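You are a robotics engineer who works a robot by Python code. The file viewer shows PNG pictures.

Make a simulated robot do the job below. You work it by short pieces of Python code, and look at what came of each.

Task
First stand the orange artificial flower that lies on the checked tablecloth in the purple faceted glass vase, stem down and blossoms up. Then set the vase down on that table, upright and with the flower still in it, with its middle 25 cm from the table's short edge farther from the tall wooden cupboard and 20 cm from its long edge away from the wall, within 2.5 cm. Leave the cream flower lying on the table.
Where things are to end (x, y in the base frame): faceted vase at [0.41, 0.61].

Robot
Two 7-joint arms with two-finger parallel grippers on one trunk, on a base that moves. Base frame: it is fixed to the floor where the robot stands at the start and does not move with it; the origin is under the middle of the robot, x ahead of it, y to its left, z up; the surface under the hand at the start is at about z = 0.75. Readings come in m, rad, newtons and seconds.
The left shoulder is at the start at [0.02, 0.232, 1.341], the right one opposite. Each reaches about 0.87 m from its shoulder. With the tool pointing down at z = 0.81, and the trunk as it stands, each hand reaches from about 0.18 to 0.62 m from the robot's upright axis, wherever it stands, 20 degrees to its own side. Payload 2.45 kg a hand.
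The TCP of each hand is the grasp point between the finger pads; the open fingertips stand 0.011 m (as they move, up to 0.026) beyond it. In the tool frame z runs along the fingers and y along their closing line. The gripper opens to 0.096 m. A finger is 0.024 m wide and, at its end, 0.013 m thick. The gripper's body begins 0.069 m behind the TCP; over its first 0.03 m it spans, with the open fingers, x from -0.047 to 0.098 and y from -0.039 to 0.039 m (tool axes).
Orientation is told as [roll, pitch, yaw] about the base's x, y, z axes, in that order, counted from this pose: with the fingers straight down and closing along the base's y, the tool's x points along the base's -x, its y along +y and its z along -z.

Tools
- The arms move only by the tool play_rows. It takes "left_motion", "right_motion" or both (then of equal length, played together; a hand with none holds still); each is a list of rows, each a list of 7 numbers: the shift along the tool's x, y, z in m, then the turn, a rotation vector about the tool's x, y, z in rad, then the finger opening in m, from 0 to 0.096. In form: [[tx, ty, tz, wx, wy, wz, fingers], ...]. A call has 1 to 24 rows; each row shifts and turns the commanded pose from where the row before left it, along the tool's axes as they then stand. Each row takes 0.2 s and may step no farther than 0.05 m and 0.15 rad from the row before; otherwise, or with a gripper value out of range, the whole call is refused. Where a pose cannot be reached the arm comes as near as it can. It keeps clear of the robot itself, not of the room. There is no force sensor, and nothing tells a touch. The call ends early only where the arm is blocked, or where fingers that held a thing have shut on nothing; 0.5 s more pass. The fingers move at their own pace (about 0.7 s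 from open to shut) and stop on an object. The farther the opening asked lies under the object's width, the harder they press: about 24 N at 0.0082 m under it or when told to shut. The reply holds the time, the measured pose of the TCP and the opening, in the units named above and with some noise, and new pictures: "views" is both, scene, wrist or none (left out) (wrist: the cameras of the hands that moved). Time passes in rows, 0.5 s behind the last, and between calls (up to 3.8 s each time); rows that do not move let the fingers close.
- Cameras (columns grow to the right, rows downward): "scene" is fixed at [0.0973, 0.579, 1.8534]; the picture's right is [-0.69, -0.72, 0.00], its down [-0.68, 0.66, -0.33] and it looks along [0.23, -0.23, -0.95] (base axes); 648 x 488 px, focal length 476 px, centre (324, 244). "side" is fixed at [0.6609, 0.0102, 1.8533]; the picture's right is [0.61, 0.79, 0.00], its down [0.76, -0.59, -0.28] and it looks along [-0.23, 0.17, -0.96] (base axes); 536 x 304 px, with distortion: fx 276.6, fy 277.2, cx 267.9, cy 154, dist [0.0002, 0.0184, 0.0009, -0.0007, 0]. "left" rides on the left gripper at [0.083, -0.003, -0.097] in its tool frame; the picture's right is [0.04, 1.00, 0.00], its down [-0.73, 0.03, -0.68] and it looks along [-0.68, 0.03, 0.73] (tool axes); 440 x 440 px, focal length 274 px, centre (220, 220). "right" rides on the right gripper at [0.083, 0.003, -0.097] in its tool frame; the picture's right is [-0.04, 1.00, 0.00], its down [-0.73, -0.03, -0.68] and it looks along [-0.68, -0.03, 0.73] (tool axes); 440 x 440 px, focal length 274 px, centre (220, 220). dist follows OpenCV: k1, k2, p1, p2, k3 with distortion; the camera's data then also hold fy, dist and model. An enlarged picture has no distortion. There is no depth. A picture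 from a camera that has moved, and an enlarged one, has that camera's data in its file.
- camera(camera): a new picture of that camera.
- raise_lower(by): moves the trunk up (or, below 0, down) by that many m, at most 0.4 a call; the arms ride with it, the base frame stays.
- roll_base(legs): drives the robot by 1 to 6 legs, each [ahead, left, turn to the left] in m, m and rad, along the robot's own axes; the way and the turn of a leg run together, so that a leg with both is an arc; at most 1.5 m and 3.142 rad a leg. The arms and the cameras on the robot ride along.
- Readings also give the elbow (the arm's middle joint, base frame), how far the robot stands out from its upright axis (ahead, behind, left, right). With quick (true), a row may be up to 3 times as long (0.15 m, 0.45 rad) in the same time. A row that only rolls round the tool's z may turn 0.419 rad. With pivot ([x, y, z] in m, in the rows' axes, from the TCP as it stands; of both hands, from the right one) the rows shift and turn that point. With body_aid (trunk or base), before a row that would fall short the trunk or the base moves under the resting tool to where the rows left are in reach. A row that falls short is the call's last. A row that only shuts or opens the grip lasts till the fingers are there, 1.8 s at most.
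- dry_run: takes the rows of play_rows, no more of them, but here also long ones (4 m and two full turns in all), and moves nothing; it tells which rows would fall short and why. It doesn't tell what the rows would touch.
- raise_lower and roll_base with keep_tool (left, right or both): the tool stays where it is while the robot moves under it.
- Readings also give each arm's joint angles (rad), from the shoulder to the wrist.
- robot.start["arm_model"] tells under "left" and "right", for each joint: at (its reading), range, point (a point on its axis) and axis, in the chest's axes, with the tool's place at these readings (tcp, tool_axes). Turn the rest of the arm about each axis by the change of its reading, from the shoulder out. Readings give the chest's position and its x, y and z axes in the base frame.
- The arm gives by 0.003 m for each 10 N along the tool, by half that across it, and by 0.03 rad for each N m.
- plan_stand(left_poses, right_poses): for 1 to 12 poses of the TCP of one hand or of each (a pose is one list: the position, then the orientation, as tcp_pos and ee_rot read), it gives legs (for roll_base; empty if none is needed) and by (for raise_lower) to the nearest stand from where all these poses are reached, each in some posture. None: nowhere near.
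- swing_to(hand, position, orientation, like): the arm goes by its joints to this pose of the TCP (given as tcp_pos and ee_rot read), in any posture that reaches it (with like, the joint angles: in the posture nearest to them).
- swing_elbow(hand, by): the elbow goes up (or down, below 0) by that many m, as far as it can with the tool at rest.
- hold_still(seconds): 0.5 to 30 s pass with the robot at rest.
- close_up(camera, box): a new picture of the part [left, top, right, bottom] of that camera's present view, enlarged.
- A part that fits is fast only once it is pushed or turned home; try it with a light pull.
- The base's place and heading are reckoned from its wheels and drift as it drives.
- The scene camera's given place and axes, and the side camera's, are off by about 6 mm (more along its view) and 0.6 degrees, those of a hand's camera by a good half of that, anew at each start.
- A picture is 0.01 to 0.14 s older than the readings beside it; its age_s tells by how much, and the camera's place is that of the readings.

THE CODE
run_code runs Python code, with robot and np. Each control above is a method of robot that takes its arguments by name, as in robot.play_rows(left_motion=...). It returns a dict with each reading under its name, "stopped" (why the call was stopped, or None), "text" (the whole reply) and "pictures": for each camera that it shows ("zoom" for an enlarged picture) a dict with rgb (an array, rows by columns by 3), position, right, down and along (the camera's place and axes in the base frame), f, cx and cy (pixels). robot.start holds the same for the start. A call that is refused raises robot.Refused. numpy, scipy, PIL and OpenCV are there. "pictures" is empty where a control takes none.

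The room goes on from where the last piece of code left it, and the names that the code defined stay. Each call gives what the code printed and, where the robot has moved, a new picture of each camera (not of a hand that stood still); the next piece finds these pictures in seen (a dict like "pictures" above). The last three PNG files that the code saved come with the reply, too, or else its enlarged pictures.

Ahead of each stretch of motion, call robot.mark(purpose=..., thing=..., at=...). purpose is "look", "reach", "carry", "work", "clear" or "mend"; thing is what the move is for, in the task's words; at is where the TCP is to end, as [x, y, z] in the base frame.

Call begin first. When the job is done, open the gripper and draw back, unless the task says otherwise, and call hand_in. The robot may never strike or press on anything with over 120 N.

Request:
begin()

```text
The code runs in /workdir/runs/start0.
time_s: 0.0
left_tcp_pos: [0.4006, 0.4618, 1.0147]
left_ee_rot: [0.0, 0.002, 0.0]
left_opening: 0.0963
left_joint angles: [0.283, 1.14, -0.3, 1.817, 1.168, -1.676, 0.349]
left_elbow: [0.0916, 0.5404, 1.2025]
right_tcp_pos: [0.4518, 0.001, 0.9499]
right_ee_rot: [-0.001, 0.001, 0.0]
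right_opening: 0.0961
right_joint angles: [0.623, 0.04, -0.791, 1.525, 0.483, -1.923, 0.857]
right_elbow: [0.2365, -0.2263, 1.0748]
trunk travel left (down, up): [-0.508, 0.059]
robot x, y, heading: [-0.0006, -0.0002, 0.001]
stands out: [0.506, 0.276, 0.62, 0.299]
chest position: [0.0034, 0.004, 1.3394]
chest axes: [[1.0, 0.0, -0.0049], [0.0, 1.0, -0.0029], [0.0049, 0.0029, 1.0]]
at 0 s; pictures: scene, right, left, side
```

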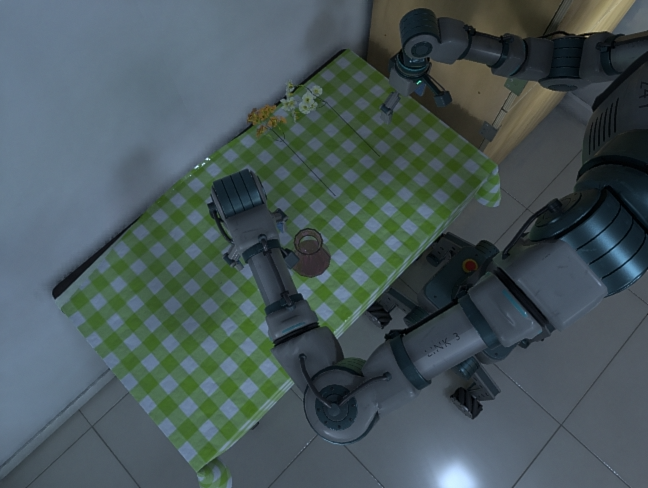

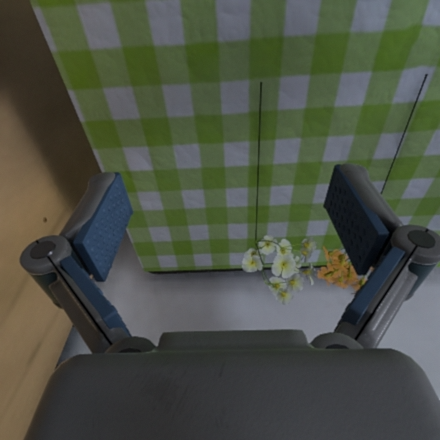

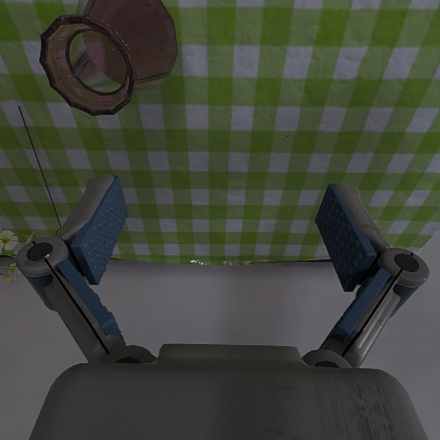

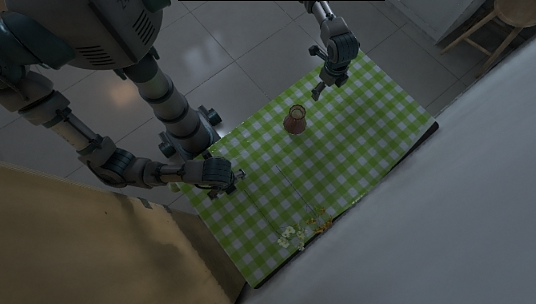

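```python
import json
from PIL import Image
S=robot.start
print(S.keys())
print(S['arm_model'])
for k,p in S['pictures'].items():
    print(k,{a:b for a,b in p.items() if a!='rgb'})
def save(p,name,gain=1.0,scale=1):
    im=np.clip(p['rgb'].astype(float)*gain,0,255).astype(np.uint8)
    im=Image.fromarray(im)
    if scale!=1: im=im.resize((int(im.width*scale),int(im.height*scale)),Image.LANCZOS)
    im.save(name)
z1=robot.close_up(camera='scene',box=[230,70,400,210])['pictures']['zoom']
z2=robot.close_up(camera='scene',box=[270,210,350,290])['pictures']['zoom']
z3=robot.close_up(camera='side',box=[230,150,350,260])['pictures']['zoom']
for z in (z1,z2,z3): print(z['rgb'].shape,{a:b for a,b in z.items() if a!='rgb'})
save(z1,'z1.png',1.6);save(z2,'z2.png',1.6);save(z3,'z3.png',1.8)
```

```text
dict_keys(['stopped', 'text', 'time_s', 'left_tcp_pos', 'left_ee_rot', 'left_opening', 'left_joint angles', 'left_elbow', 'right_tcp_pos', 'right_ee_rot', 'right_opening', 'right_joint angles', 'right_elbow', 'trunk travel left (down, up)', 'robot x, y, heading', 'stands out', 'chest position', 'chest axes', 'pictures', 'arm_model'])
{'left': {'at': [0.28222, 1.13918, -0.29932, 1.81689, 1.1671, -1.67482, 0.34941], 'range': [[-1.15192, 2.96706], [-0.40143, 2.56563], [-2.56563, 2.56563], [0.03491, 2.51327], [-2.86234, 2.86234], [-2.00713, 2.00713], [-3.00197, 3.00197]], 'point': [[0.0158, 0.1575, 0.0017], [0.0158, 0.2285, 0.0019], [0.0279, 0.3221, -0.0391], [0.0864, 0.5368, -0.1346], [0.1919, 0.5282, -0.1353], [0.393, 0.4547, -0.1119], [0.3934, 0.4549, -0.1669]], 'axis': [[0.0, -1.0, -0.0029], [0.9595, -0.0008, 0.2816], [-0.1178, -0.9095, 0.3988], [-0.0386, -0.3971, -0.917], [-0.9337, 0.3412, -0.1084], [-0.3425, -0.9395, -0.0072], [-0.0068, -0.0052, 1.0]], 'slides': [False, False, False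, False, False, False, False], 'tcp': [0.3945, 0.4557, -0.3185], 'tool_axes': [[-1.0, 0.0001, -0.0068], [0.0001, 1.0, 0.0052], [0.0068, 0.0052, -1.0]]}, 'right': {'at': [0.62221, 0.03944, -0.79151, 1.52489, 0.48363, -1.9237, 0.85661], 'range': [[-1.15192, 2.96706], [-0.40143, 2.56563], [-2.56563, 2.56563], [0.03491, 2.51327], [-2.86234, 2.86234], [-2.00713, 2.00713], [-3.00197, 3.00197]], 'point': [[0.0158, -0.1653, 0.0008], [0.0158, -0.2363, 0.0006], [0.076, -0.2401, -0.0828], [0.2344, -0.2274, -0.2656], [0.3135, -0.1578, -0.255], [0.4454, -0.0055, -0.1789], [0.4458, -0.0052, -0.2339]], 'axis': [[0.0, -1.0, -0.0029], [-0.8107, 0.0017, -0.5854], [0.585, -0.037, -0.8102], [0.5606, -0.7035, 0.4369], [0.6124, 0.7073, 0.3532], [0.7555, -0.6552, 0.0021], [0.0069, 0.0047, -1.0]], 'slides': [False, False, False, False, False, False, False], 'tcp': [0.4468, -0.0045, -0.3855], 'tool_axes': [[-1.0, 0.0002, -0.0069], [0.0002, 1.0, 0.0047], [0.0069, 0.0047, -1.0]]}}
scene {'position': array([0.0973, 0.579 , 1.8534]), 'right': array([-0.6935, -0.7204,  0.    ]), 'down': array([-0.681 ,  0.6556, -0.3262]), 'along': array([ 0.235 , -0.2263, -0.9453]), 'f': 475.7, 'cx': 324.0, 'cy': 244.0, 'age_s': 0.129}
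right {'position': array([0.3692, 0.005 , 1.0467]), 'right': array([ 0.0408,  0.9992, -0.0024]), 'down': array([ 0.736 , -0.0284,  0.6764]), 'along': array([ 0.6757, -0.0294, -0.7366]), 'f': 274.0, 'cx': 220.0, 'cy': 220.0, 'age_s': 0.037}
left {'position': array([0.3176, 0.4585, 1.112 ]), 'right': array([-3.920e-02,  9.992e-01, -1.000e-04]), 'down': array([0.7339, 0.0289, 0.6787]), 'along': array([ 0.6782,  0.0265, -0.7345]), 'f': 274.0, 'cx': 220.0, 'cy': 220.0, 'age_s': 0.027}
side {'position': array([0.6609, 0.0102, 1.8533]), 'right': array([0.6124, 0.7905, 0.    ]), 'down': array([ 0.7578, -0.5871, -0.2847]), 'along': array([-0.2251,  0.1744, -0.9586]), 'f': 276.6, 'cx': 267.9, 'cy': 154.0, 'fy': 277.2, 'dist': array([ 0.0002,  0.0184,  0.0009, -0.0007,  0.    ]), 'model': 'radial', 'age_s': 0.072}
(488, 648, 3) {'position': array([0.0973, 0.579 , 1.8534]), 'right': array([-0.6935, -0.7204,  0.    ]), 'down': array([-0.681 ,  0.6556, -0.3262]), 'along': array([ 0.235 , -0.2263, -0.9453]), 'f': 1658.1, 'cx': 355.4, 'cy': 606.5, 'age_s': 0.129}
(488, 648, 3) {'position': array([0.0973, 0.579 , 1.8534]), 'right': array([-0.6935, -0.7204,  0.    ]), 'down': array([-0.681 ,  0.6556, -0.3262]), 'along': array([ 0.235 , -0.2263, -0.9453]), 'f': 2901.7, 'cx': 409.4, 'cy': 207.4, 'age_s': 0.129}
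(306, 536, 3) {'position': array([0.6609, 0.0102, 1.8533]), 'right': array([0.6124, 0.7905, 0.    ]), 'down': array([ 0.7578, -0.5871, -0.2847]), 'along': array([-0.2251,  0.1744, -0.9586]), 'f': 773.0, 'cx': 206.1, 'cy': 11.1, 'age_s': 0.072}
at 0 s; pictures: z1.png, z2.png, z3.png
```

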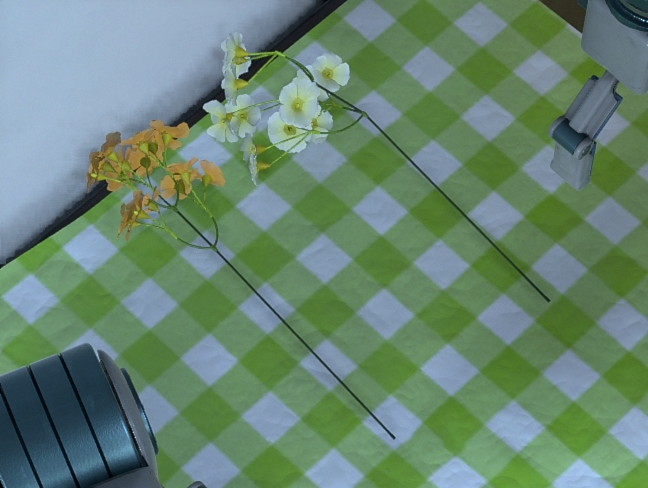

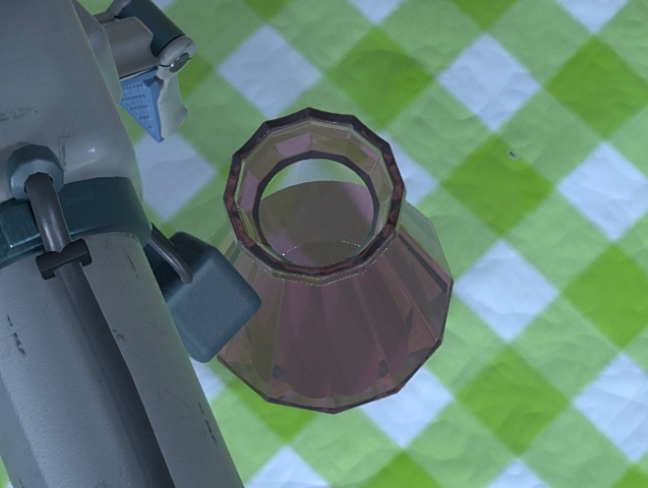

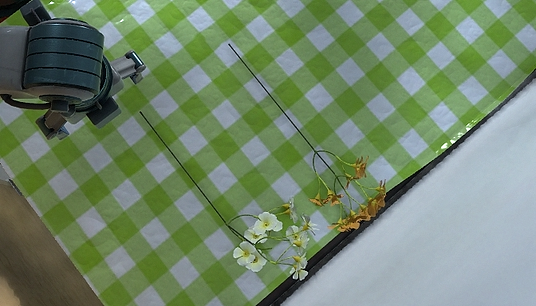

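```python
z4=robot.close_up(camera='side',box=[268,94,324,140])['pictures']['zoom']
z5=robot.close_up(camera='left',box=[0,0,200,200])['pictures']['zoom']
z6=robot.close_up(camera='right',box=[220,60,440,310])['pictures']['zoom']
for z in (z4,z5,z6): print(z['rgb'].shape,{a:b for a,b in z.items() if a!='rgb'})
save(z4,'z1.png',1.8,2);save(z5,'z2.png',2,2);save(z6,'z3.png',1.8,2)
```

```text
(306, 536, 3) {'position': array([0.6609, 0.0102, 1.8533]), 'right': array([0.6124, 0.7905, 0.    ]), 'down': array([ 0.7578, -0.5871, -0.2847]), 'along': array([-0.2251,  0.1744, -0.9586]), 'f': 1844.4, 'cx': 80.4, 'cy': 399.4, 'age_s': 0.072}
(440, 440, 3) {'position': array([0.3176, 0.4585, 1.112 ]), 'right': array([-3.920e-02,  9.992e-01, -1.000e-04]), 'down': array([0.7339, 0.0289, 0.6787]), 'along': array([ 0.6782,  0.0265, -0.7345]), 'f': 602.8, 'cx': 484.0, 'cy': 484.0, 'age_s': 0.027}
(440, 440, 3) {'position': array([0.3692, 0.005 , 1.0467]), 'right': array([ 0.0408,  0.9992, -0.0024]), 'down': array([ 0.736 , -0.0284,  0.6764]), 'along': array([ 0.6757, -0.0294, -0.7366]), 'f': 482.2, 'cx': 52.8, 'cy': 281.6, 'age_s': 0.037}
at 0 s; pictures: z1.png, z2.png, z3.png
```

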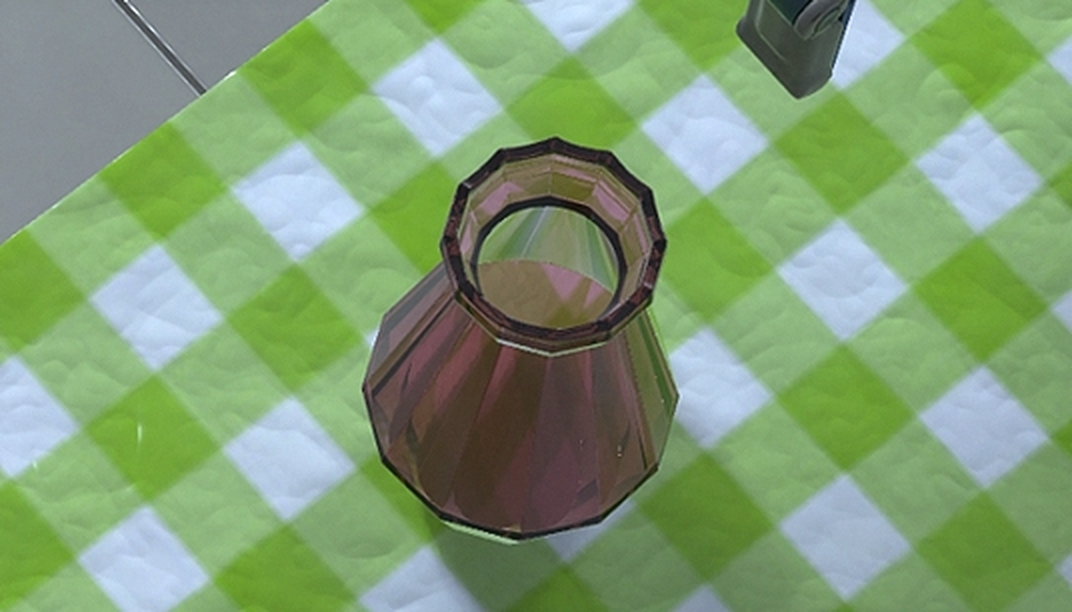

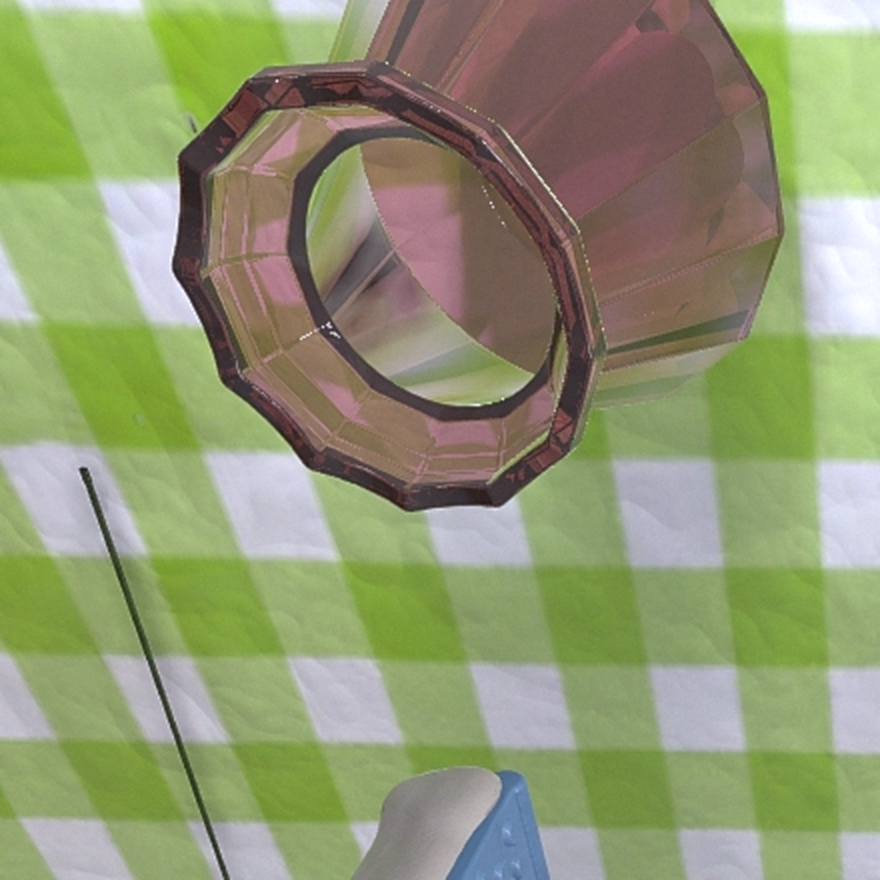

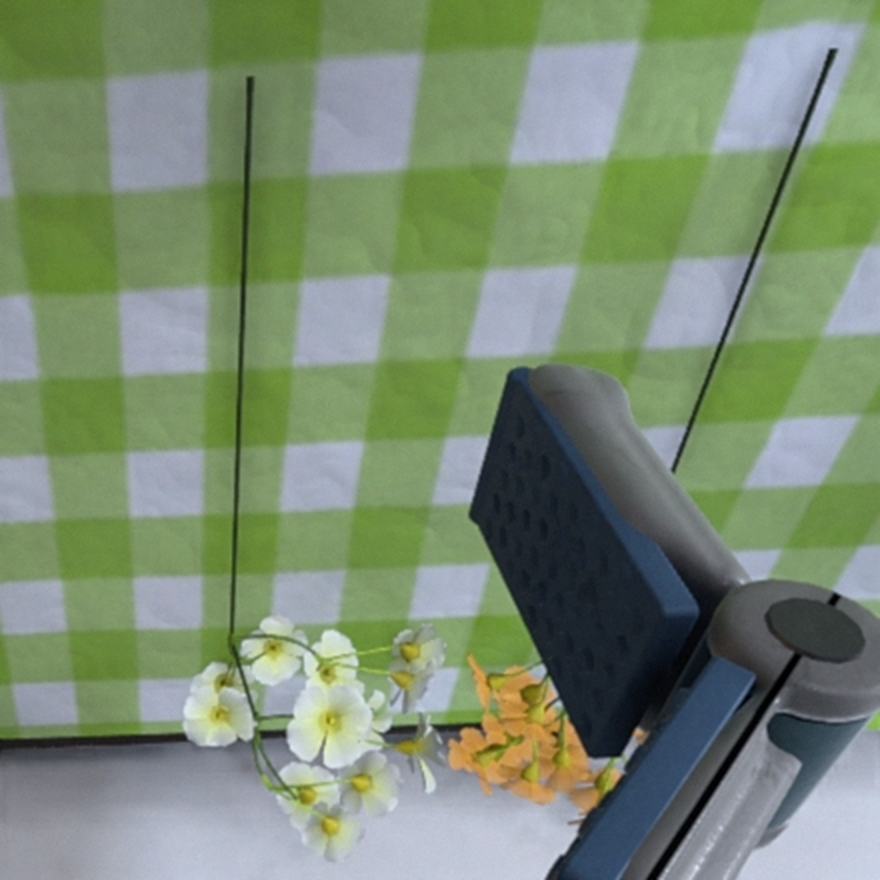

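```python
def ray(p,u,v):
    d=p['along']+p['right']*(u-p['cx'])/p['f']+p['down']*(v-p['cy'])/p.get('fy',p['f'])
    return np.array(p['position']),d/np.linalg.norm(d)
def tri(*obs):
    A=np.zeros((3,3));b=np.zeros(3);R=[]
    for p,u,v in obs:
        o,d=ray(p,u,v);M=np.eye(3)-np.outer(d,d);A+=M;b+=M@o;R.append((o,M))
    X=np.linalg.solve(A,b)
    return X,[np.round(np.linalg.norm(M@(X-o)),4) for o,M in R]
def onz(p,u,v,z):
    o,d=ray(p,u,v);return o+d*(z-o[2])/d[2]
def proj(p,X):
    r=np.array(X)-p['position'];z=r@p['along']
    return np.array([p['cx']+p['f']*(r@p['right'])/z,p['cy']+p.get('fy',p['f'])*(r@p['down'])/z]).T
np.set_printoptions(precision=4,suppress=True,linewidth=150)
print('end',tri((z1,395,438),(z3,229.5,44),(z5,42.5,234),(z6,416.5,24.5)))
print('end wrist',tri((z5,42.5,234),(z6,416.5,24.5)))
print('end fixed',tri((z1,395,438),(z3,229.5,44)))
print('branch',tri((z1,214,247),(z3,316,151)))
print('cream end',tri((z1,549,301),(z3,140,112),(z6,125.5,38)),tri((z1,549,301),(z3,140,112)))
print('cream br',tri((z1,364,114),(z3,226,225),(z6,116,320)))
print('rim',tri((z2,314,192),(z4,276.5,121.5)),tri((z2,314,192),(z4,276.5,121.5),(z5,195,143)))
print('belly',tri((z2,331,295),(z4,260.5,196)))
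sc=S['pictures']['scene']
for uv in [(347,50),(499,165),(197,471),(53,295)]: print(uv,onz(sc,*uv,0.75))
```

```text
end (array([0.456 , 0.2049, 0.7483]), [np.float64(0.01), np.float64(0.007), np.float64(0.0055), np.float64(0.0018)])
end wrist (array([0.4569, 0.2045, 0.7516]), [np.float64(0.0033), np.float64(0.0033)])
end fixed (array([0.4549, 0.2045, 0.7365]), [np.float64(0.0075), np.float64(0.0075)])
branch (array([0.6547, 0.2002, 0.7611]), [np.float64(0.0073), np.float64(0.0073)])
cream end (array([0.4557, 0.0413, 0.7397]), [np.float64(0.0083), np.float64(0.006), np.float64(0.0027)]) (array([0.4552, 0.0393, 0.7349]), [np.float64(0.007), np.float64(0.007)])
cream br (array([0.6557, 0.0423, 0.7779]), [np.float64(0.0084), np.float64(0.0057), np.float64(0.0034)])
rim (array([0.3684, 0.3719, 0.8887]), [np.float64(0.0052), np.float64(0.0052)]) (array([0.3698, 0.3702, 0.8944]), [np.float64(0.0066), np.float64(0.0052), np.float64(0.0036)])
belly (array([0.3661, 0.3729, 0.7748]), [np.float64(0.0075), np.float64(0.0075)])
(347, 50) [ 0.7482 -0.1389  0.75  ]
(499, 165) [ 0.2124 -0.1642  0.75  ]
(197, 471) [0.1927 0.8585 0.75  ]
(53, 295) [0.7243 0.8653 0.75  ]
at 0 s; pictures: none, as the robot has not moved
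```

```python
import cv2
P0=S['pictures']
zs=robot.close_up(camera='side',box=[160,50,450,295])['pictures']['zoom']
zc=robot.close_up(camera='scene',box=[160,40,510,330])['pictures']['zoom']
def topdown(p,z=0.75,xr=(0.15,0.85),yr=(-0.2,0.9),res=0.001):
    xs=np.arange(xr[1],xr[0],-res);ys=np.arange(yr[1],yr[0],-res)
    X,Y=np.meshgrid(xs,ys,indexing='ij')
    pts=np.stack([X.ravel(),Y.ravel(),np.full(X.size,z)],1)
    uv=proj(p,pts).reshape(X.shape+(2,)).astype(np.float32)-0.5
    return cv2.remap(p['rgb'],uv[...,0],uv[...,1],cv2.INTER_LINEAR)
T={k:topdown(p) for k,p in dict(scene=zc,side=zs,left=P0['left'],right=P0['right']).items()}
im=np.vstack([np.hstack([T['scene'],T['side']]),np.hstack([T['left'],T['right']])])
Image.fromarray(np.clip(im*1.7,0,255).astype(np.uint8)).save('td.png')
```

```text
at 0 s; pictures: none, as the robot has not moved
```

View /workdir/runs/start0/td.png

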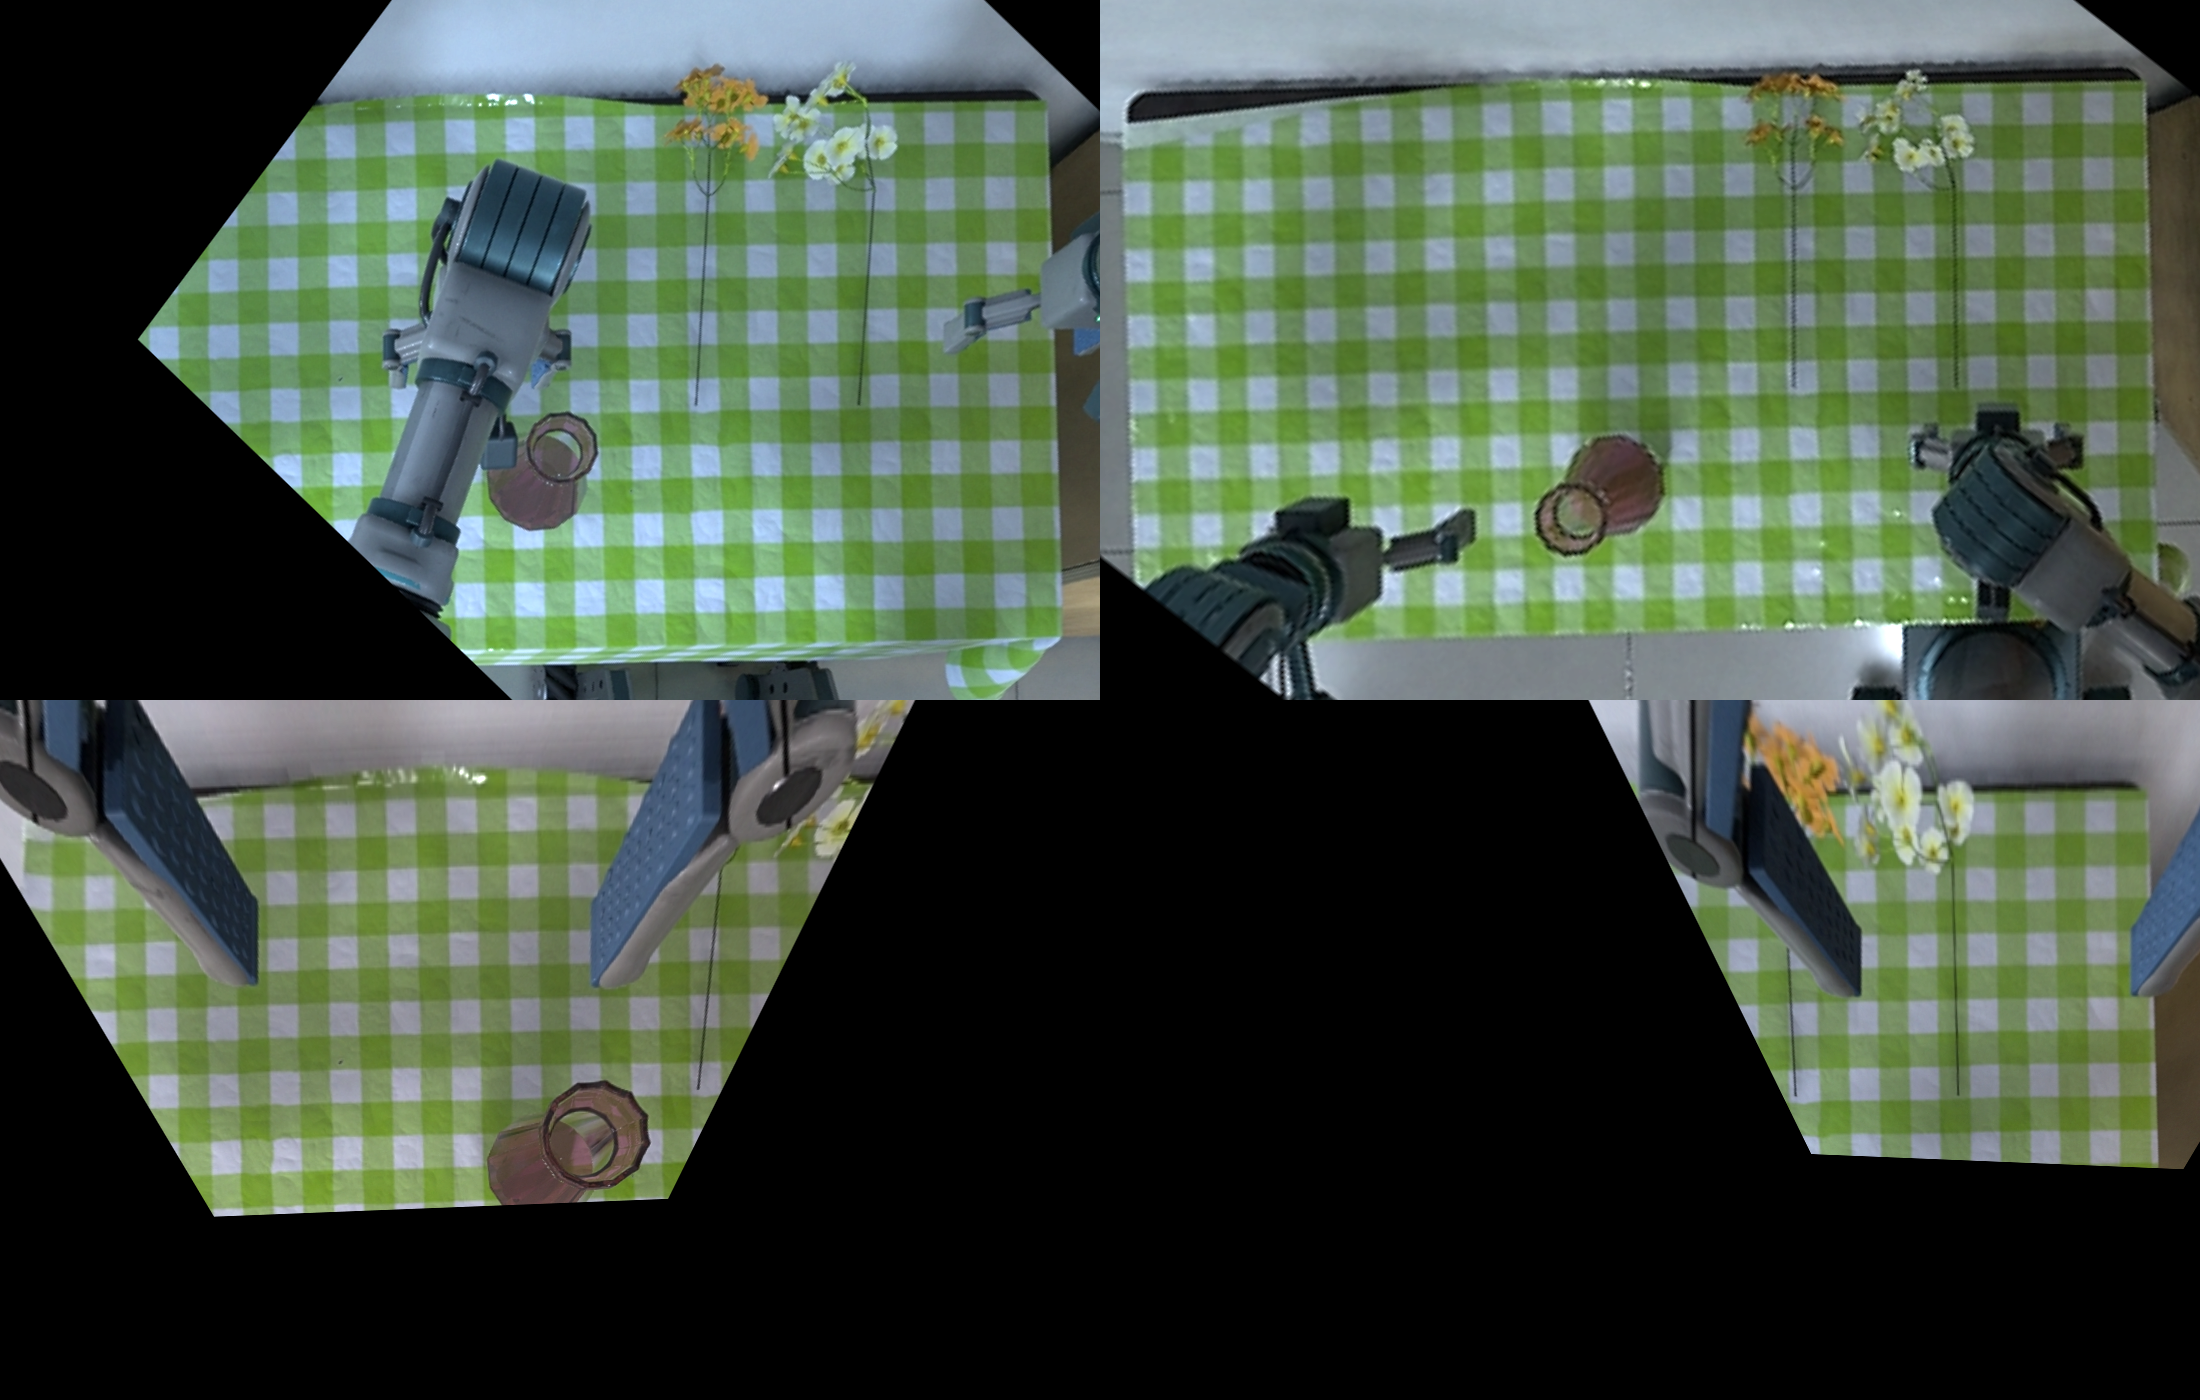

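```python
from scipy.spatial.transform import Rotation as Rot
from scipy.optimize import least_squares
cams=dict(scene=zc,side=zs,left=P0['left'],right=P0['right'])
def feat(im):
    f=im.astype(np.float32)+1
    g=f[...,2]/f[...,1]
    return cv2.GaussianBlur(g,(0,0),1.5)
F={k:feat(v) for k,v in T.items()}
def match(a,b,r,c,h=36,s=25):
    t=F[a][r-h:r+h+1,c-h:c+h+1];w=F[b][r-h-s:r+h+s+1,c-h-s:c+h+s+1]
    if t.std()<0.08: return None
    if (T[a][r-h:r+h+1,c-h:c+h+1].sum(2)==0).any(): return None
    m=cv2.matchTemplate(w,t,cv2.TM_CCOEFF_NORMED)
    i,j=np.unravel_index(m.argmax(),m.shape)
    if m[i,j]<0.975 or i in(0,2*s) or j in (0,2*s): return None
    di=0.5*(m[i-1,j]-m[i+1,j])/(m[i-1,j]-2*m[i,j]+m[i+1,j]);dj=0.5*(m[i,j-1]-m[i,j+1])/(m[i,j-1]-2*m[i,j]+m[i,j+1])
    return r+i-s+di,c+j-s+dj
def rc2X(r,c): return np.array([0.85-r*0.001,0.9-c*0.001,0.75])
M=[]
ks=list(cams)
for ia,a in enumerate(ks):
    for b in ks[ia+1:]:
        n=0
        for r in range(150,620,40):
            for c in range(70,1030,40):
                m=match(a,b,r,c)
                if m: M.append((a,proj(cams[a],rc2X(r,c)),b,proj(cams[b],rc2X(*m))));n+=1
        print(a,b,n)
def corr(p,x):
    R=Rot.from_rotvec(x[3:]).as_matrix();q=dict(p)
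    q['position']=p['position']+x[:3]
    for k in('right','down','along'):q[k]=R@p[k]
    return q
def res(x):
    C={k:corr(cams[k],x[6*i:6*i+6]) for i,k in enumerate(ks)}
    z=x[-1];r=[]
    for a,ua,b,ub in M: r+=list((onz(C[a],*ua,z)-onz(C[b],*ub,z))[:2]/0.001)
    for i,k in enumerate(ks):
        s=1 if i<2 else 0.55
        r+=list(x[6*i:6*i+3]/(0.005*s))+list(x[6*i+3:6*i+6]/(0.008*s))
    r.append((z-0.75)/0.01)
    return np.array(r)
x0=np.zeros(25);x0[-1]=0.75
sol=least_squares(res,x0,loss='soft_l1')
print(sol.x[:24].reshape(4,6),sol.x[-1],np.std(sol.fun[:2*len(M)]))
cov=np.linalg.inv(sol.jac.T@sol.jac);print(np.sqrt(np.diag(cov)))
CX={k:sol.x[6*i:6*i+6] for i,k in enumerate(ks)}
c1,c2=corr(z1,CX['scene']),corr(z2,CX['scene']);c3,c4=corr(z3,CX['side']),corr(z4,CX['side']);c5=corr(z5,CX['left']);c6=corr(z6,CX['right'])
print('end',tri((c1,395,438),(c3,229.5,44),(c5,42.5,234),(c6,416.5,24.5)))
print('branch',tri((c1,214,247),(c3,316,151)))
print('cream end',tri((c1,549,301),(c3,140,112),(c6,125.5,38)))
print('cream br',tri((c1,364,114),(c3,226,225),(c6,116,320)))
print('rim',tri((c2,314,192),(c4,276.5,121.5)),tri((c2,314,192),(c4,276.5,121.5),(c5,195,143)))
print('belly',tri((c2,331,295),(c4,260.5,196)))
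print('neck',tri((c2,317,214),(c4,274,134)))
```

```text
scene side 99
scene left 26
scene right 38
side left 74
side right 37
left right 0
[[ 0.0015 -0.0029 -0.0019  0.002  -0.01    0.0006]
 [-0.0021  0.0014  0.0019 -0.0042  0.0029 -0.0032]
 [-0.0017  0.0016 -0.0007 -0.0035  0.0039  0.0006]
 [ 0.002  -0.0011  0.0006  0.003  -0.0034 -0.0018]] 0.750810104029276 0.1573331776494612
[0.003  0.003  0.0034 0.0012 0.0018 0.0028 0.0032 0.0027 0.0034 0.0016 0.0019 0.0027 0.0023 0.0023 0.0019 0.0012 0.0017 0.0028 0.0023 0.0023 0.002
 0.0024 0.0025 0.0029 0.0028]
end (array([0.4576, 0.2043, 0.7515]), [np.float64(0.0006), np.float64(0.0006), np.float64(0.0003), np.float64(0.0003)])
branch (array([0.6553, 0.1997, 0.7766]), [np.float64(0.0001), np.float64(0.0001)])
cream end (array([0.4577, 0.0415, 0.7517]), [np.float64(0.0004), np.float64(0.0005), np.float64(0.0005)])
cream br (array([0.6567, 0.0418, 0.7854]), [np.float64(0.0009), np.float64(0.0015), np.float64(0.0007)])
rim (array([0.372 , 0.3699, 0.9013]), [np.float64(0.0004), np.float64(0.0004)]) (array([0.3709, 0.3701, 0.8994]), [np.float64(0.0019), np.float64(0.0004), np.float64(0.0022)])
belly (array([0.3702, 0.3707, 0.7893]), [np.float64(0.0011), np.float64(0.0011)])
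neck (array([0.3711, 0.3708, 0.8819]), [np.float64(0.0001), np.float64(0.0001)])
at 0 s; pictures: none, as the robot has not moved
```

```python
a=robot.close_up(camera='scene',box=[228,85,336,166])['pictures']['zoom']
b=robot.close_up(camera='side',box=[275,195,355,245])['pictures']['zoom']
ca,cb=corr(a,CX['scene']),corr(b,CX['side'])
save(a,'z1.png',1.6,2);save(b,'z2.png',1.8,2)
g=[0.625,0.2004,0.768,0,0,-0.023]
print(robot.plan_stand(left_poses=[g]))
print(robot.plan_stand(left_poses=[[0.625,0.2004,0.768,0,-0.125,-0.023]]))
print(robot.plan_stand(left_poses=[[0.625,0.2004,0.768,0,-0.3,-0.023]]))
for yaw in (0,-0.5,-1.0):
    print(yaw,robot.plan_stand(left_poses=[g,[0.371,0.37,1.1,0,-1.44,yaw],[0.385,0.36,0.93,0,-1.3,yaw],[0.371,0.37,0.875,0,-1.25,yaw],[0.41,0.61,0.875,0,-1.25,yaw+0.3]]))
```

```text
{'stopped': None, 'text': 'legs: [[0.075, 0.0, 0.0]]\nby: -0.3', 'legs': [[0.075, 0.0, 0.0]], 'by': -0.3, 'pictures': {}}
{'stopped': None, 'text': 'legs: [[0.075, 0.0, 0.0]]\nby: -0.2', 'legs': [[0.075, 0.0, 0.0]], 'by': -0.2, 'pictures': {}}
{'stopped': None, 'text': 'legs: []\nby: -0.3', 'legs': [], 'by': -0.3, 'pictures': {}}
0 {'stopped': None, 'text': 'legs: [[0.0, -0.075, 0.0], [0.0, 0.0, -0.524]]\nby: -0.2', 'legs': [[0.0, -0.075, 0.0], [0.0, 0.0, -0.524]], 'by': -0.2, 'pictures': {}}
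-0.5 {'stopped': None, 'text': 'legs: []\nby: -0.5', 'legs': [], 'by': -0.5, 'pictures': {}}
-1.0 {'stopped': None, 'text': 'legs: [[0.075, 0.0, 0.0]]\nby: -0.3', 'legs': [[0.075, 0.0, 0.0]], 'by': -0.3, 'pictures': {}}
at 0 s; pictures: scene, side, z1.png, z2.png
```

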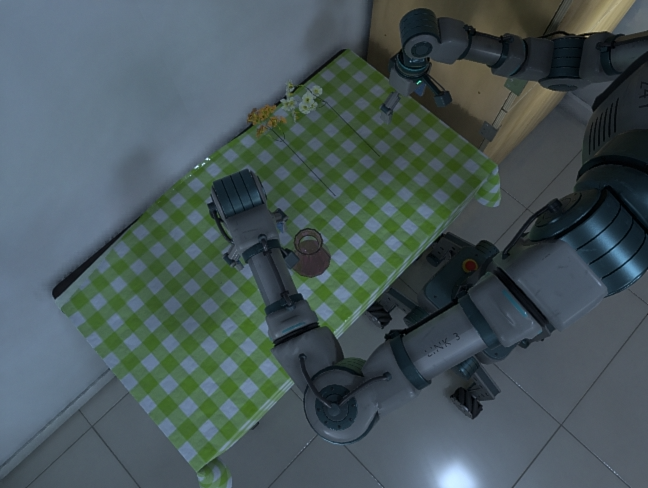

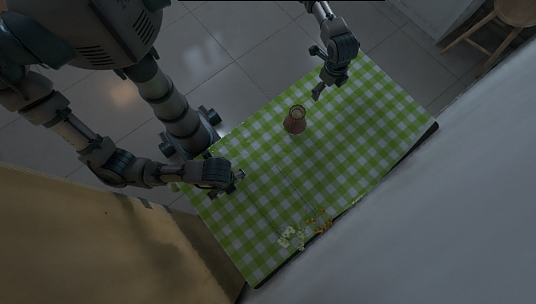

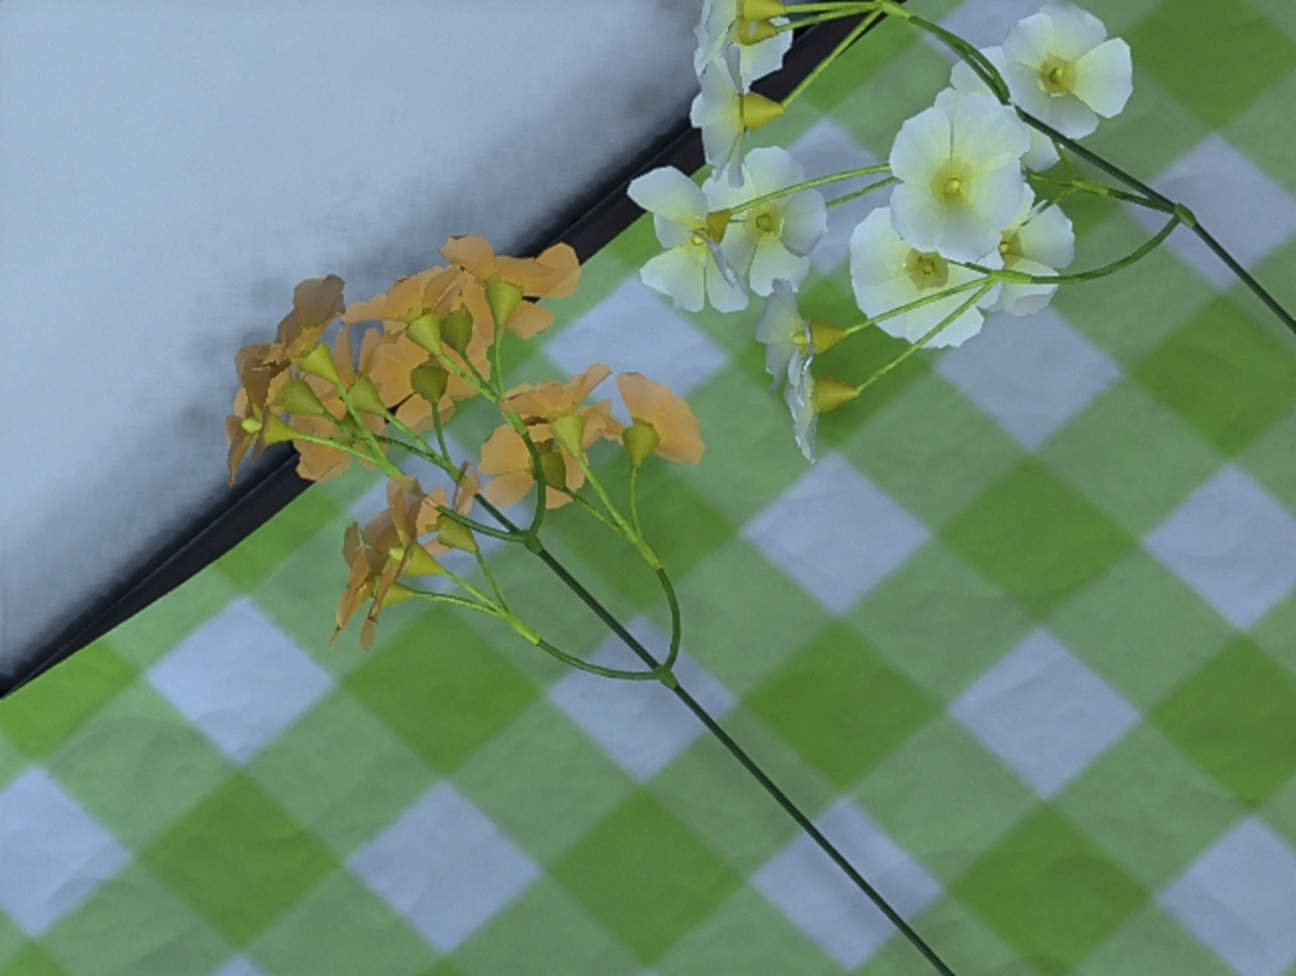

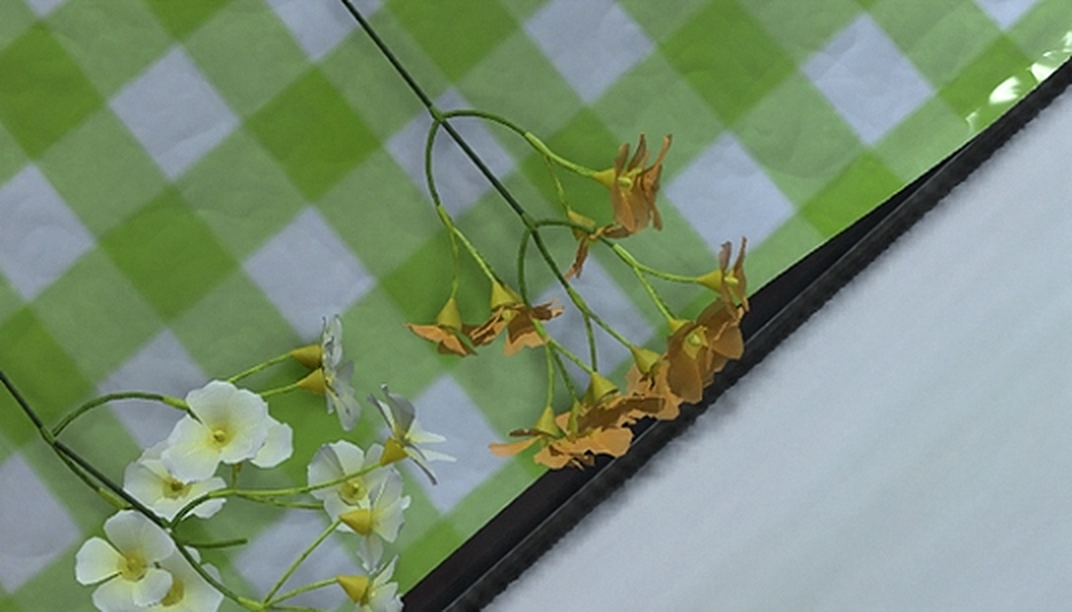

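```python
a2=robot.close_up(camera='scene',box=[340,0,648,232])['pictures']['zoom']
b2=robot.close_up(camera='side',box=[0,40,300,304])['pictures']['zoom']
ca2,cb2=corr(a2,CX['scene']),corr(b2,CX['side'])
save(a2,'z1.png',1.8,2);save(b2,'z2.png',2.2,2.5)
print(tri((ca,666/2,677/2),(cb,438/2,116/2)),tri((ca,532/2,542/2),(cb,530/2,223/2)))
print(tri((ca,640/2,440/2),(cb,450/2,315/2)),tri((ca,568/2,432/2),(cb,503/2,296/2)),tri((ca,424/2,562/2),(cb,604/2,178/2)))
```

```text
(array([0.6558, 0.1991, 0.7734]), [np.float64(0.0001), np.float64(0.0001)]) (array([0.6984, 0.1993, 0.7788]), [np.float64(0.0001), np.float64(0.0001)])
(array([0.7047, 0.1627, 0.7726]), [np.float64(0.0), np.float64(0.0)]) (array([0.7099, 0.1774, 0.7854]), [np.float64(0.0001), np.float64(0.0001)]) (array([0.7021, 0.224 , 0.7936]), [np.float64(0.0006), np.float64(0.0006)])
at 0 s; pictures: z1.png, z2.png
```

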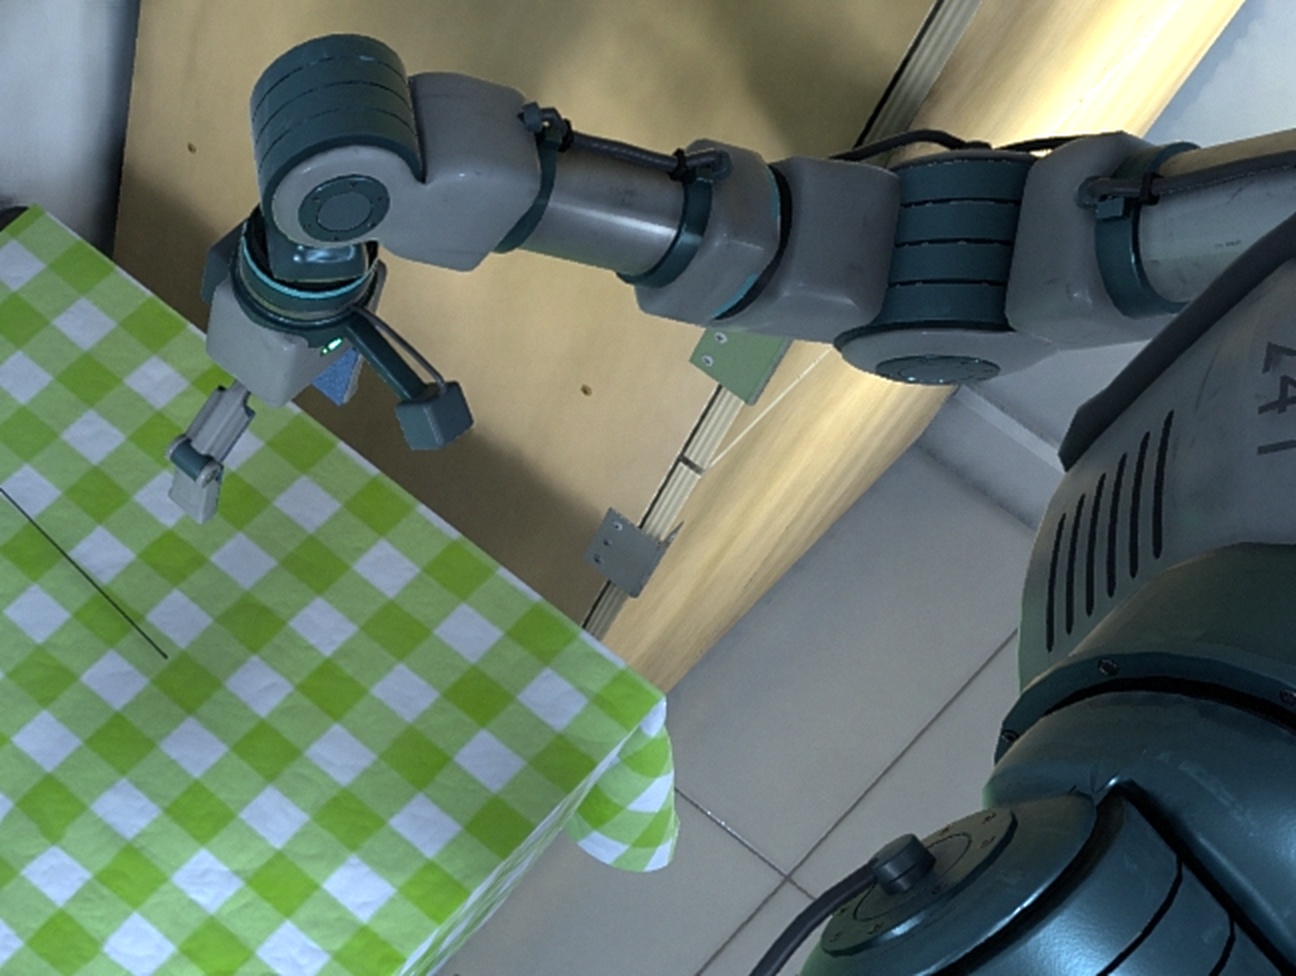

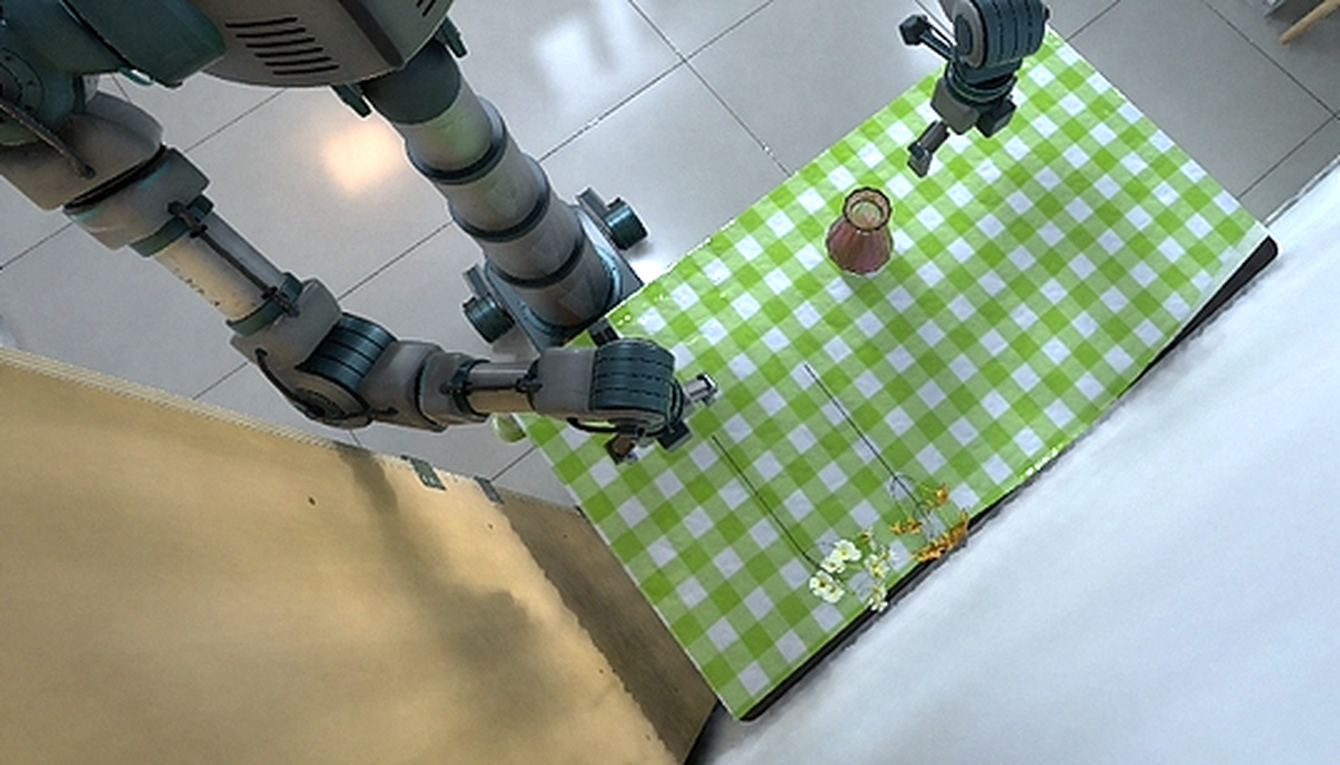

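```python
print('hinge low',tri((ca2,620/2,552/2),(cb2,488/2.5,490/2.5)))
print('dot',tri((ca2,587/2,390/2),(cb2,491/2.5,527/2.5)))
AM=S['arm_model']
R0=np.diag([-1.,1,-1])
def RM(rpy): return Rot.from_euler('xyz',rpy).as_matrix()@R0
def RPY(R): return Rot.from_matrix(R@R0).as_euler('xyz')
def fk(h,q,cp,cA):
    m=AM[h];R=np.eye(3);t=np.zeros(3);pts=[]
    for i in range(7):
        p=np.array(m['point'][i]);a=np.array(m['axis'][i]);pts.append(R@p+t)
        Ri=Rot.from_rotvec(a/np.linalg.norm(a)*(q[i]-m['at'][i])).as_matrix()
        t=t+R@(p-Ri@p);R=R@Ri
    C=np.array(cA).T
    return cp+C@(R@np.array(m['tcp'])+t),C@R@np.array(m['tool_axes']).T,[cp+C@p for p in pts]
cp0=np.array(S['chest position']);cA=S['chest axes']
print(fk('left',S['left_joint angles'],cp0,cA)[0],fk('right',S['right_joint angles'],cp0,cA)[0])
def ik(h,p,R,q0,cp):
    lo,hi=np.array(AM[h]['range']).T
    def f(q):
        a,b,_=fk(h,q,cp,cA)
        return np.r_[(a-p)*10,Rot.from_matrix(b@R.T).as_rotvec()*2,(q-q0)*0.02]
    s=least_squares(f,np.clip(q0,lo+1e-3,hi-1e-3),bounds=(lo,hi))
    return s.x,np.linalg.norm(s.fun[:3])/10,np.linalg.norm(s.fun[3:6])/2,fk(h,s.x,cp,cA)[2][3]
for h in('right','left'):
    q=np.array(S[h+'_joint angles'])
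    for d in np.arange(0,0.31,0.05):
        q,e,er,el=ik(h,np.array(S[h+'_tcp_pos']),R0,q,cp0-[0,0,d]);print(h,round(d,2),q,round(e,4),round(er,3),el)
```

```text
hinge low (array([ 0.3182, -0.2499,  0.7104]), [np.float64(0.0013), np.float64(0.0013)])
dot (array([ 0.3884, -0.2499,  0.8117]), [np.float64(0.0008), np.float64(0.0008)])
[0.3961 0.4589 1.0179] [ 0.449  -0.002   0.9521]
right 0.0 [ 0.6309  0.0303 -0.7936  1.4995  0.4823 -1.9142  0.8519] 0.0 0.0 [ 0.2387 -0.221   1.0753]
right 0.05 [ 0.7205  0.0537 -0.8187  1.5738  0.5956 -2.0071  0.9353] 0.0 0.0 [ 0.2613 -0.2285  1.0454]
right 0.1 [ 0.9007  0.1324 -0.9473  1.6242  0.8542 -2.0071  1.1072] 0.0 0.0 [ 0.2991 -0.2531  1.0407]
right 0.15 [ 1.0595  0.1714 -1.0196  1.6513  1.0499 -2.0071  1.2178] 0.0 0.0 [ 0.3255 -0.2653  1.0363]
right 0.2 [ 1.2072  0.1913 -1.0635  1.6555  1.2146 -2.0071  1.2914] 0.0 0.0 [ 0.3439 -0.2714  1.0322]
right 0.25 [ 1.3487  0.2    -1.093   1.6368  1.3595 -2.0071  1.3365] 0.0 0.0 [ 0.3555 -0.274   1.0284]
right 0.3 [ 1.4874  0.2013 -1.1178  1.5949  1.4901 -2.0071  1.3565] 0.0 0.0 [ 0.3609 -0.2741  1.0248]
left 0.0 [ 0.2983  1.1276 -0.3092  1.7904  1.1604 -1.6753  0.3319] 0.0 0.0 [0.0924 0.5385 1.2003]
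left 0.05 [ 0.3683  1.1636 -0.2767  1.8334  1.229  -1.7749  0.3576] 0.0 0.0 [0.098  0.5443 1.167 ]
left 0.1 [ 0.4691  1.1809 -0.2583  1.8537  1.2904 -1.8864  0.3786] 0.0 0.0 [0.1075 0.5469 1.1309]
left 0.15 [ 0.605   1.1803 -0.2633  1.8511  1.3432 -2.0071  0.3976] 0.0 0.0 [0.1217 0.5468 1.0936]
left 0.2 [ 0.9051  1.2713 -0.5182  1.8257  1.484  -2.0071  0.4354] 0.0 0.0 [0.1264 0.5559 1.0897]
left 0.25 [ 1.3679  1.321  -0.9365  1.7775  1.6121 -2.0071  0.4494] 0.0 0.0 [0.1292 0.5589 1.0861]
left 0.3 [ 1.904   1.3077 -1.436   1.7064  1.7294 -2.0071  0.4398] 0.0 0.0 [0.1298 0.556  1.0829]
at 0 s; pictures: none, as the robot has not moved
```

```python
def ony(p,u,v,y):
    o,d=ray(p,u,v);return o+d*(y-o[1])/d[1]
for uv in [(0,346),(190,400),(350,445),(480,478),(410,457),(430,462),(565,505)]: print('side',uv,ony(cb2,uv[0]/2.5,uv[1]/2.5,-0.25))
for uv in [(605,635),(705,468),(752,404),(788,340),(900,140),(980,0),(680,525),(830,350)]: print('scene',uv,ony(ca2,uv[0]/2,uv[1]/2,-0.25))
b3=robot.close_up(camera='side',box=[30,130,140,215])['pictures']['zoom']
save(b3,'z1.png',2.4,2)
def rows_from(p,R,poses):
    rows=[]
    for p1,R1,g in poses:
        rows.append(list(map(float,np.r_[R.T@(np.array(p1)-p),Rot.from_matrix(R.T@R1).as_rotvec(),g])))
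        p,R=np.array(p1),R1
    return rows
pl=np.array(S['left_tcp_pos']);Rl=RM(S['left_ee_rot'])
r=robot.dry_run(left_motion=rows_from(pl,Rl,[([0.58,0.2,0.95],RM([0,-0.11,0]),0.04),([0.63,0.2,0.77+0.14],RM([0,-0.11,0]),0.04)]))
print(r)
r=robot.dry_run(left_motion=rows_from(pl,Rl,[([0.58,0.2,0.95],RM([0,-0.11,0]),0.04),([0.63,0.2,0.77+0.2],RM([0,-0.11,0]),0.04)]))
print(r)
```

```text
side (0, 346) [ 0.3084 -0.25    1.4402]
side (190, 400) [ 0.3081 -0.25    1.296 ]
side (350, 445) [ 0.3069 -0.25    1.0759]
side (480, 478) [ 0.2974 -0.25    0.7144]
side (410, 457) [ 0.2976 -0.25    0.9348]
side (430, 462) [ 0.2957 -0.25    0.8784]
side (565, 505) [ 0.3014 -0.25    0.2676]
scene (605, 635) [ 0.2996 -0.25    0.627 ]
scene (705, 468) [ 0.2995 -0.25    0.822 ]
scene (752, 404) [ 0.2951 -0.25    0.8878]
scene (788, 340) [ 0.2964 -0.25    0.9424]
scene (900, 140) [ 0.2999 -0.25    1.0852]
scene (980, 0) [ 0.3013 -0.25    1.1664]
scene (680, 525) [ 0.2945 -0.25    0.7669]
scene (830, 350) [ 0.2741 -0.25    0.9545]
{'stopped': None, 'text': 'every row is in reach', 'every row is in reach': '', 'pictures': {}}
{'stopped': None, 'text': 'every row is in reach', 'every row is in reach': '', 'pictures': {}}
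at 0 s; pictures: scene, side, z1.png
```

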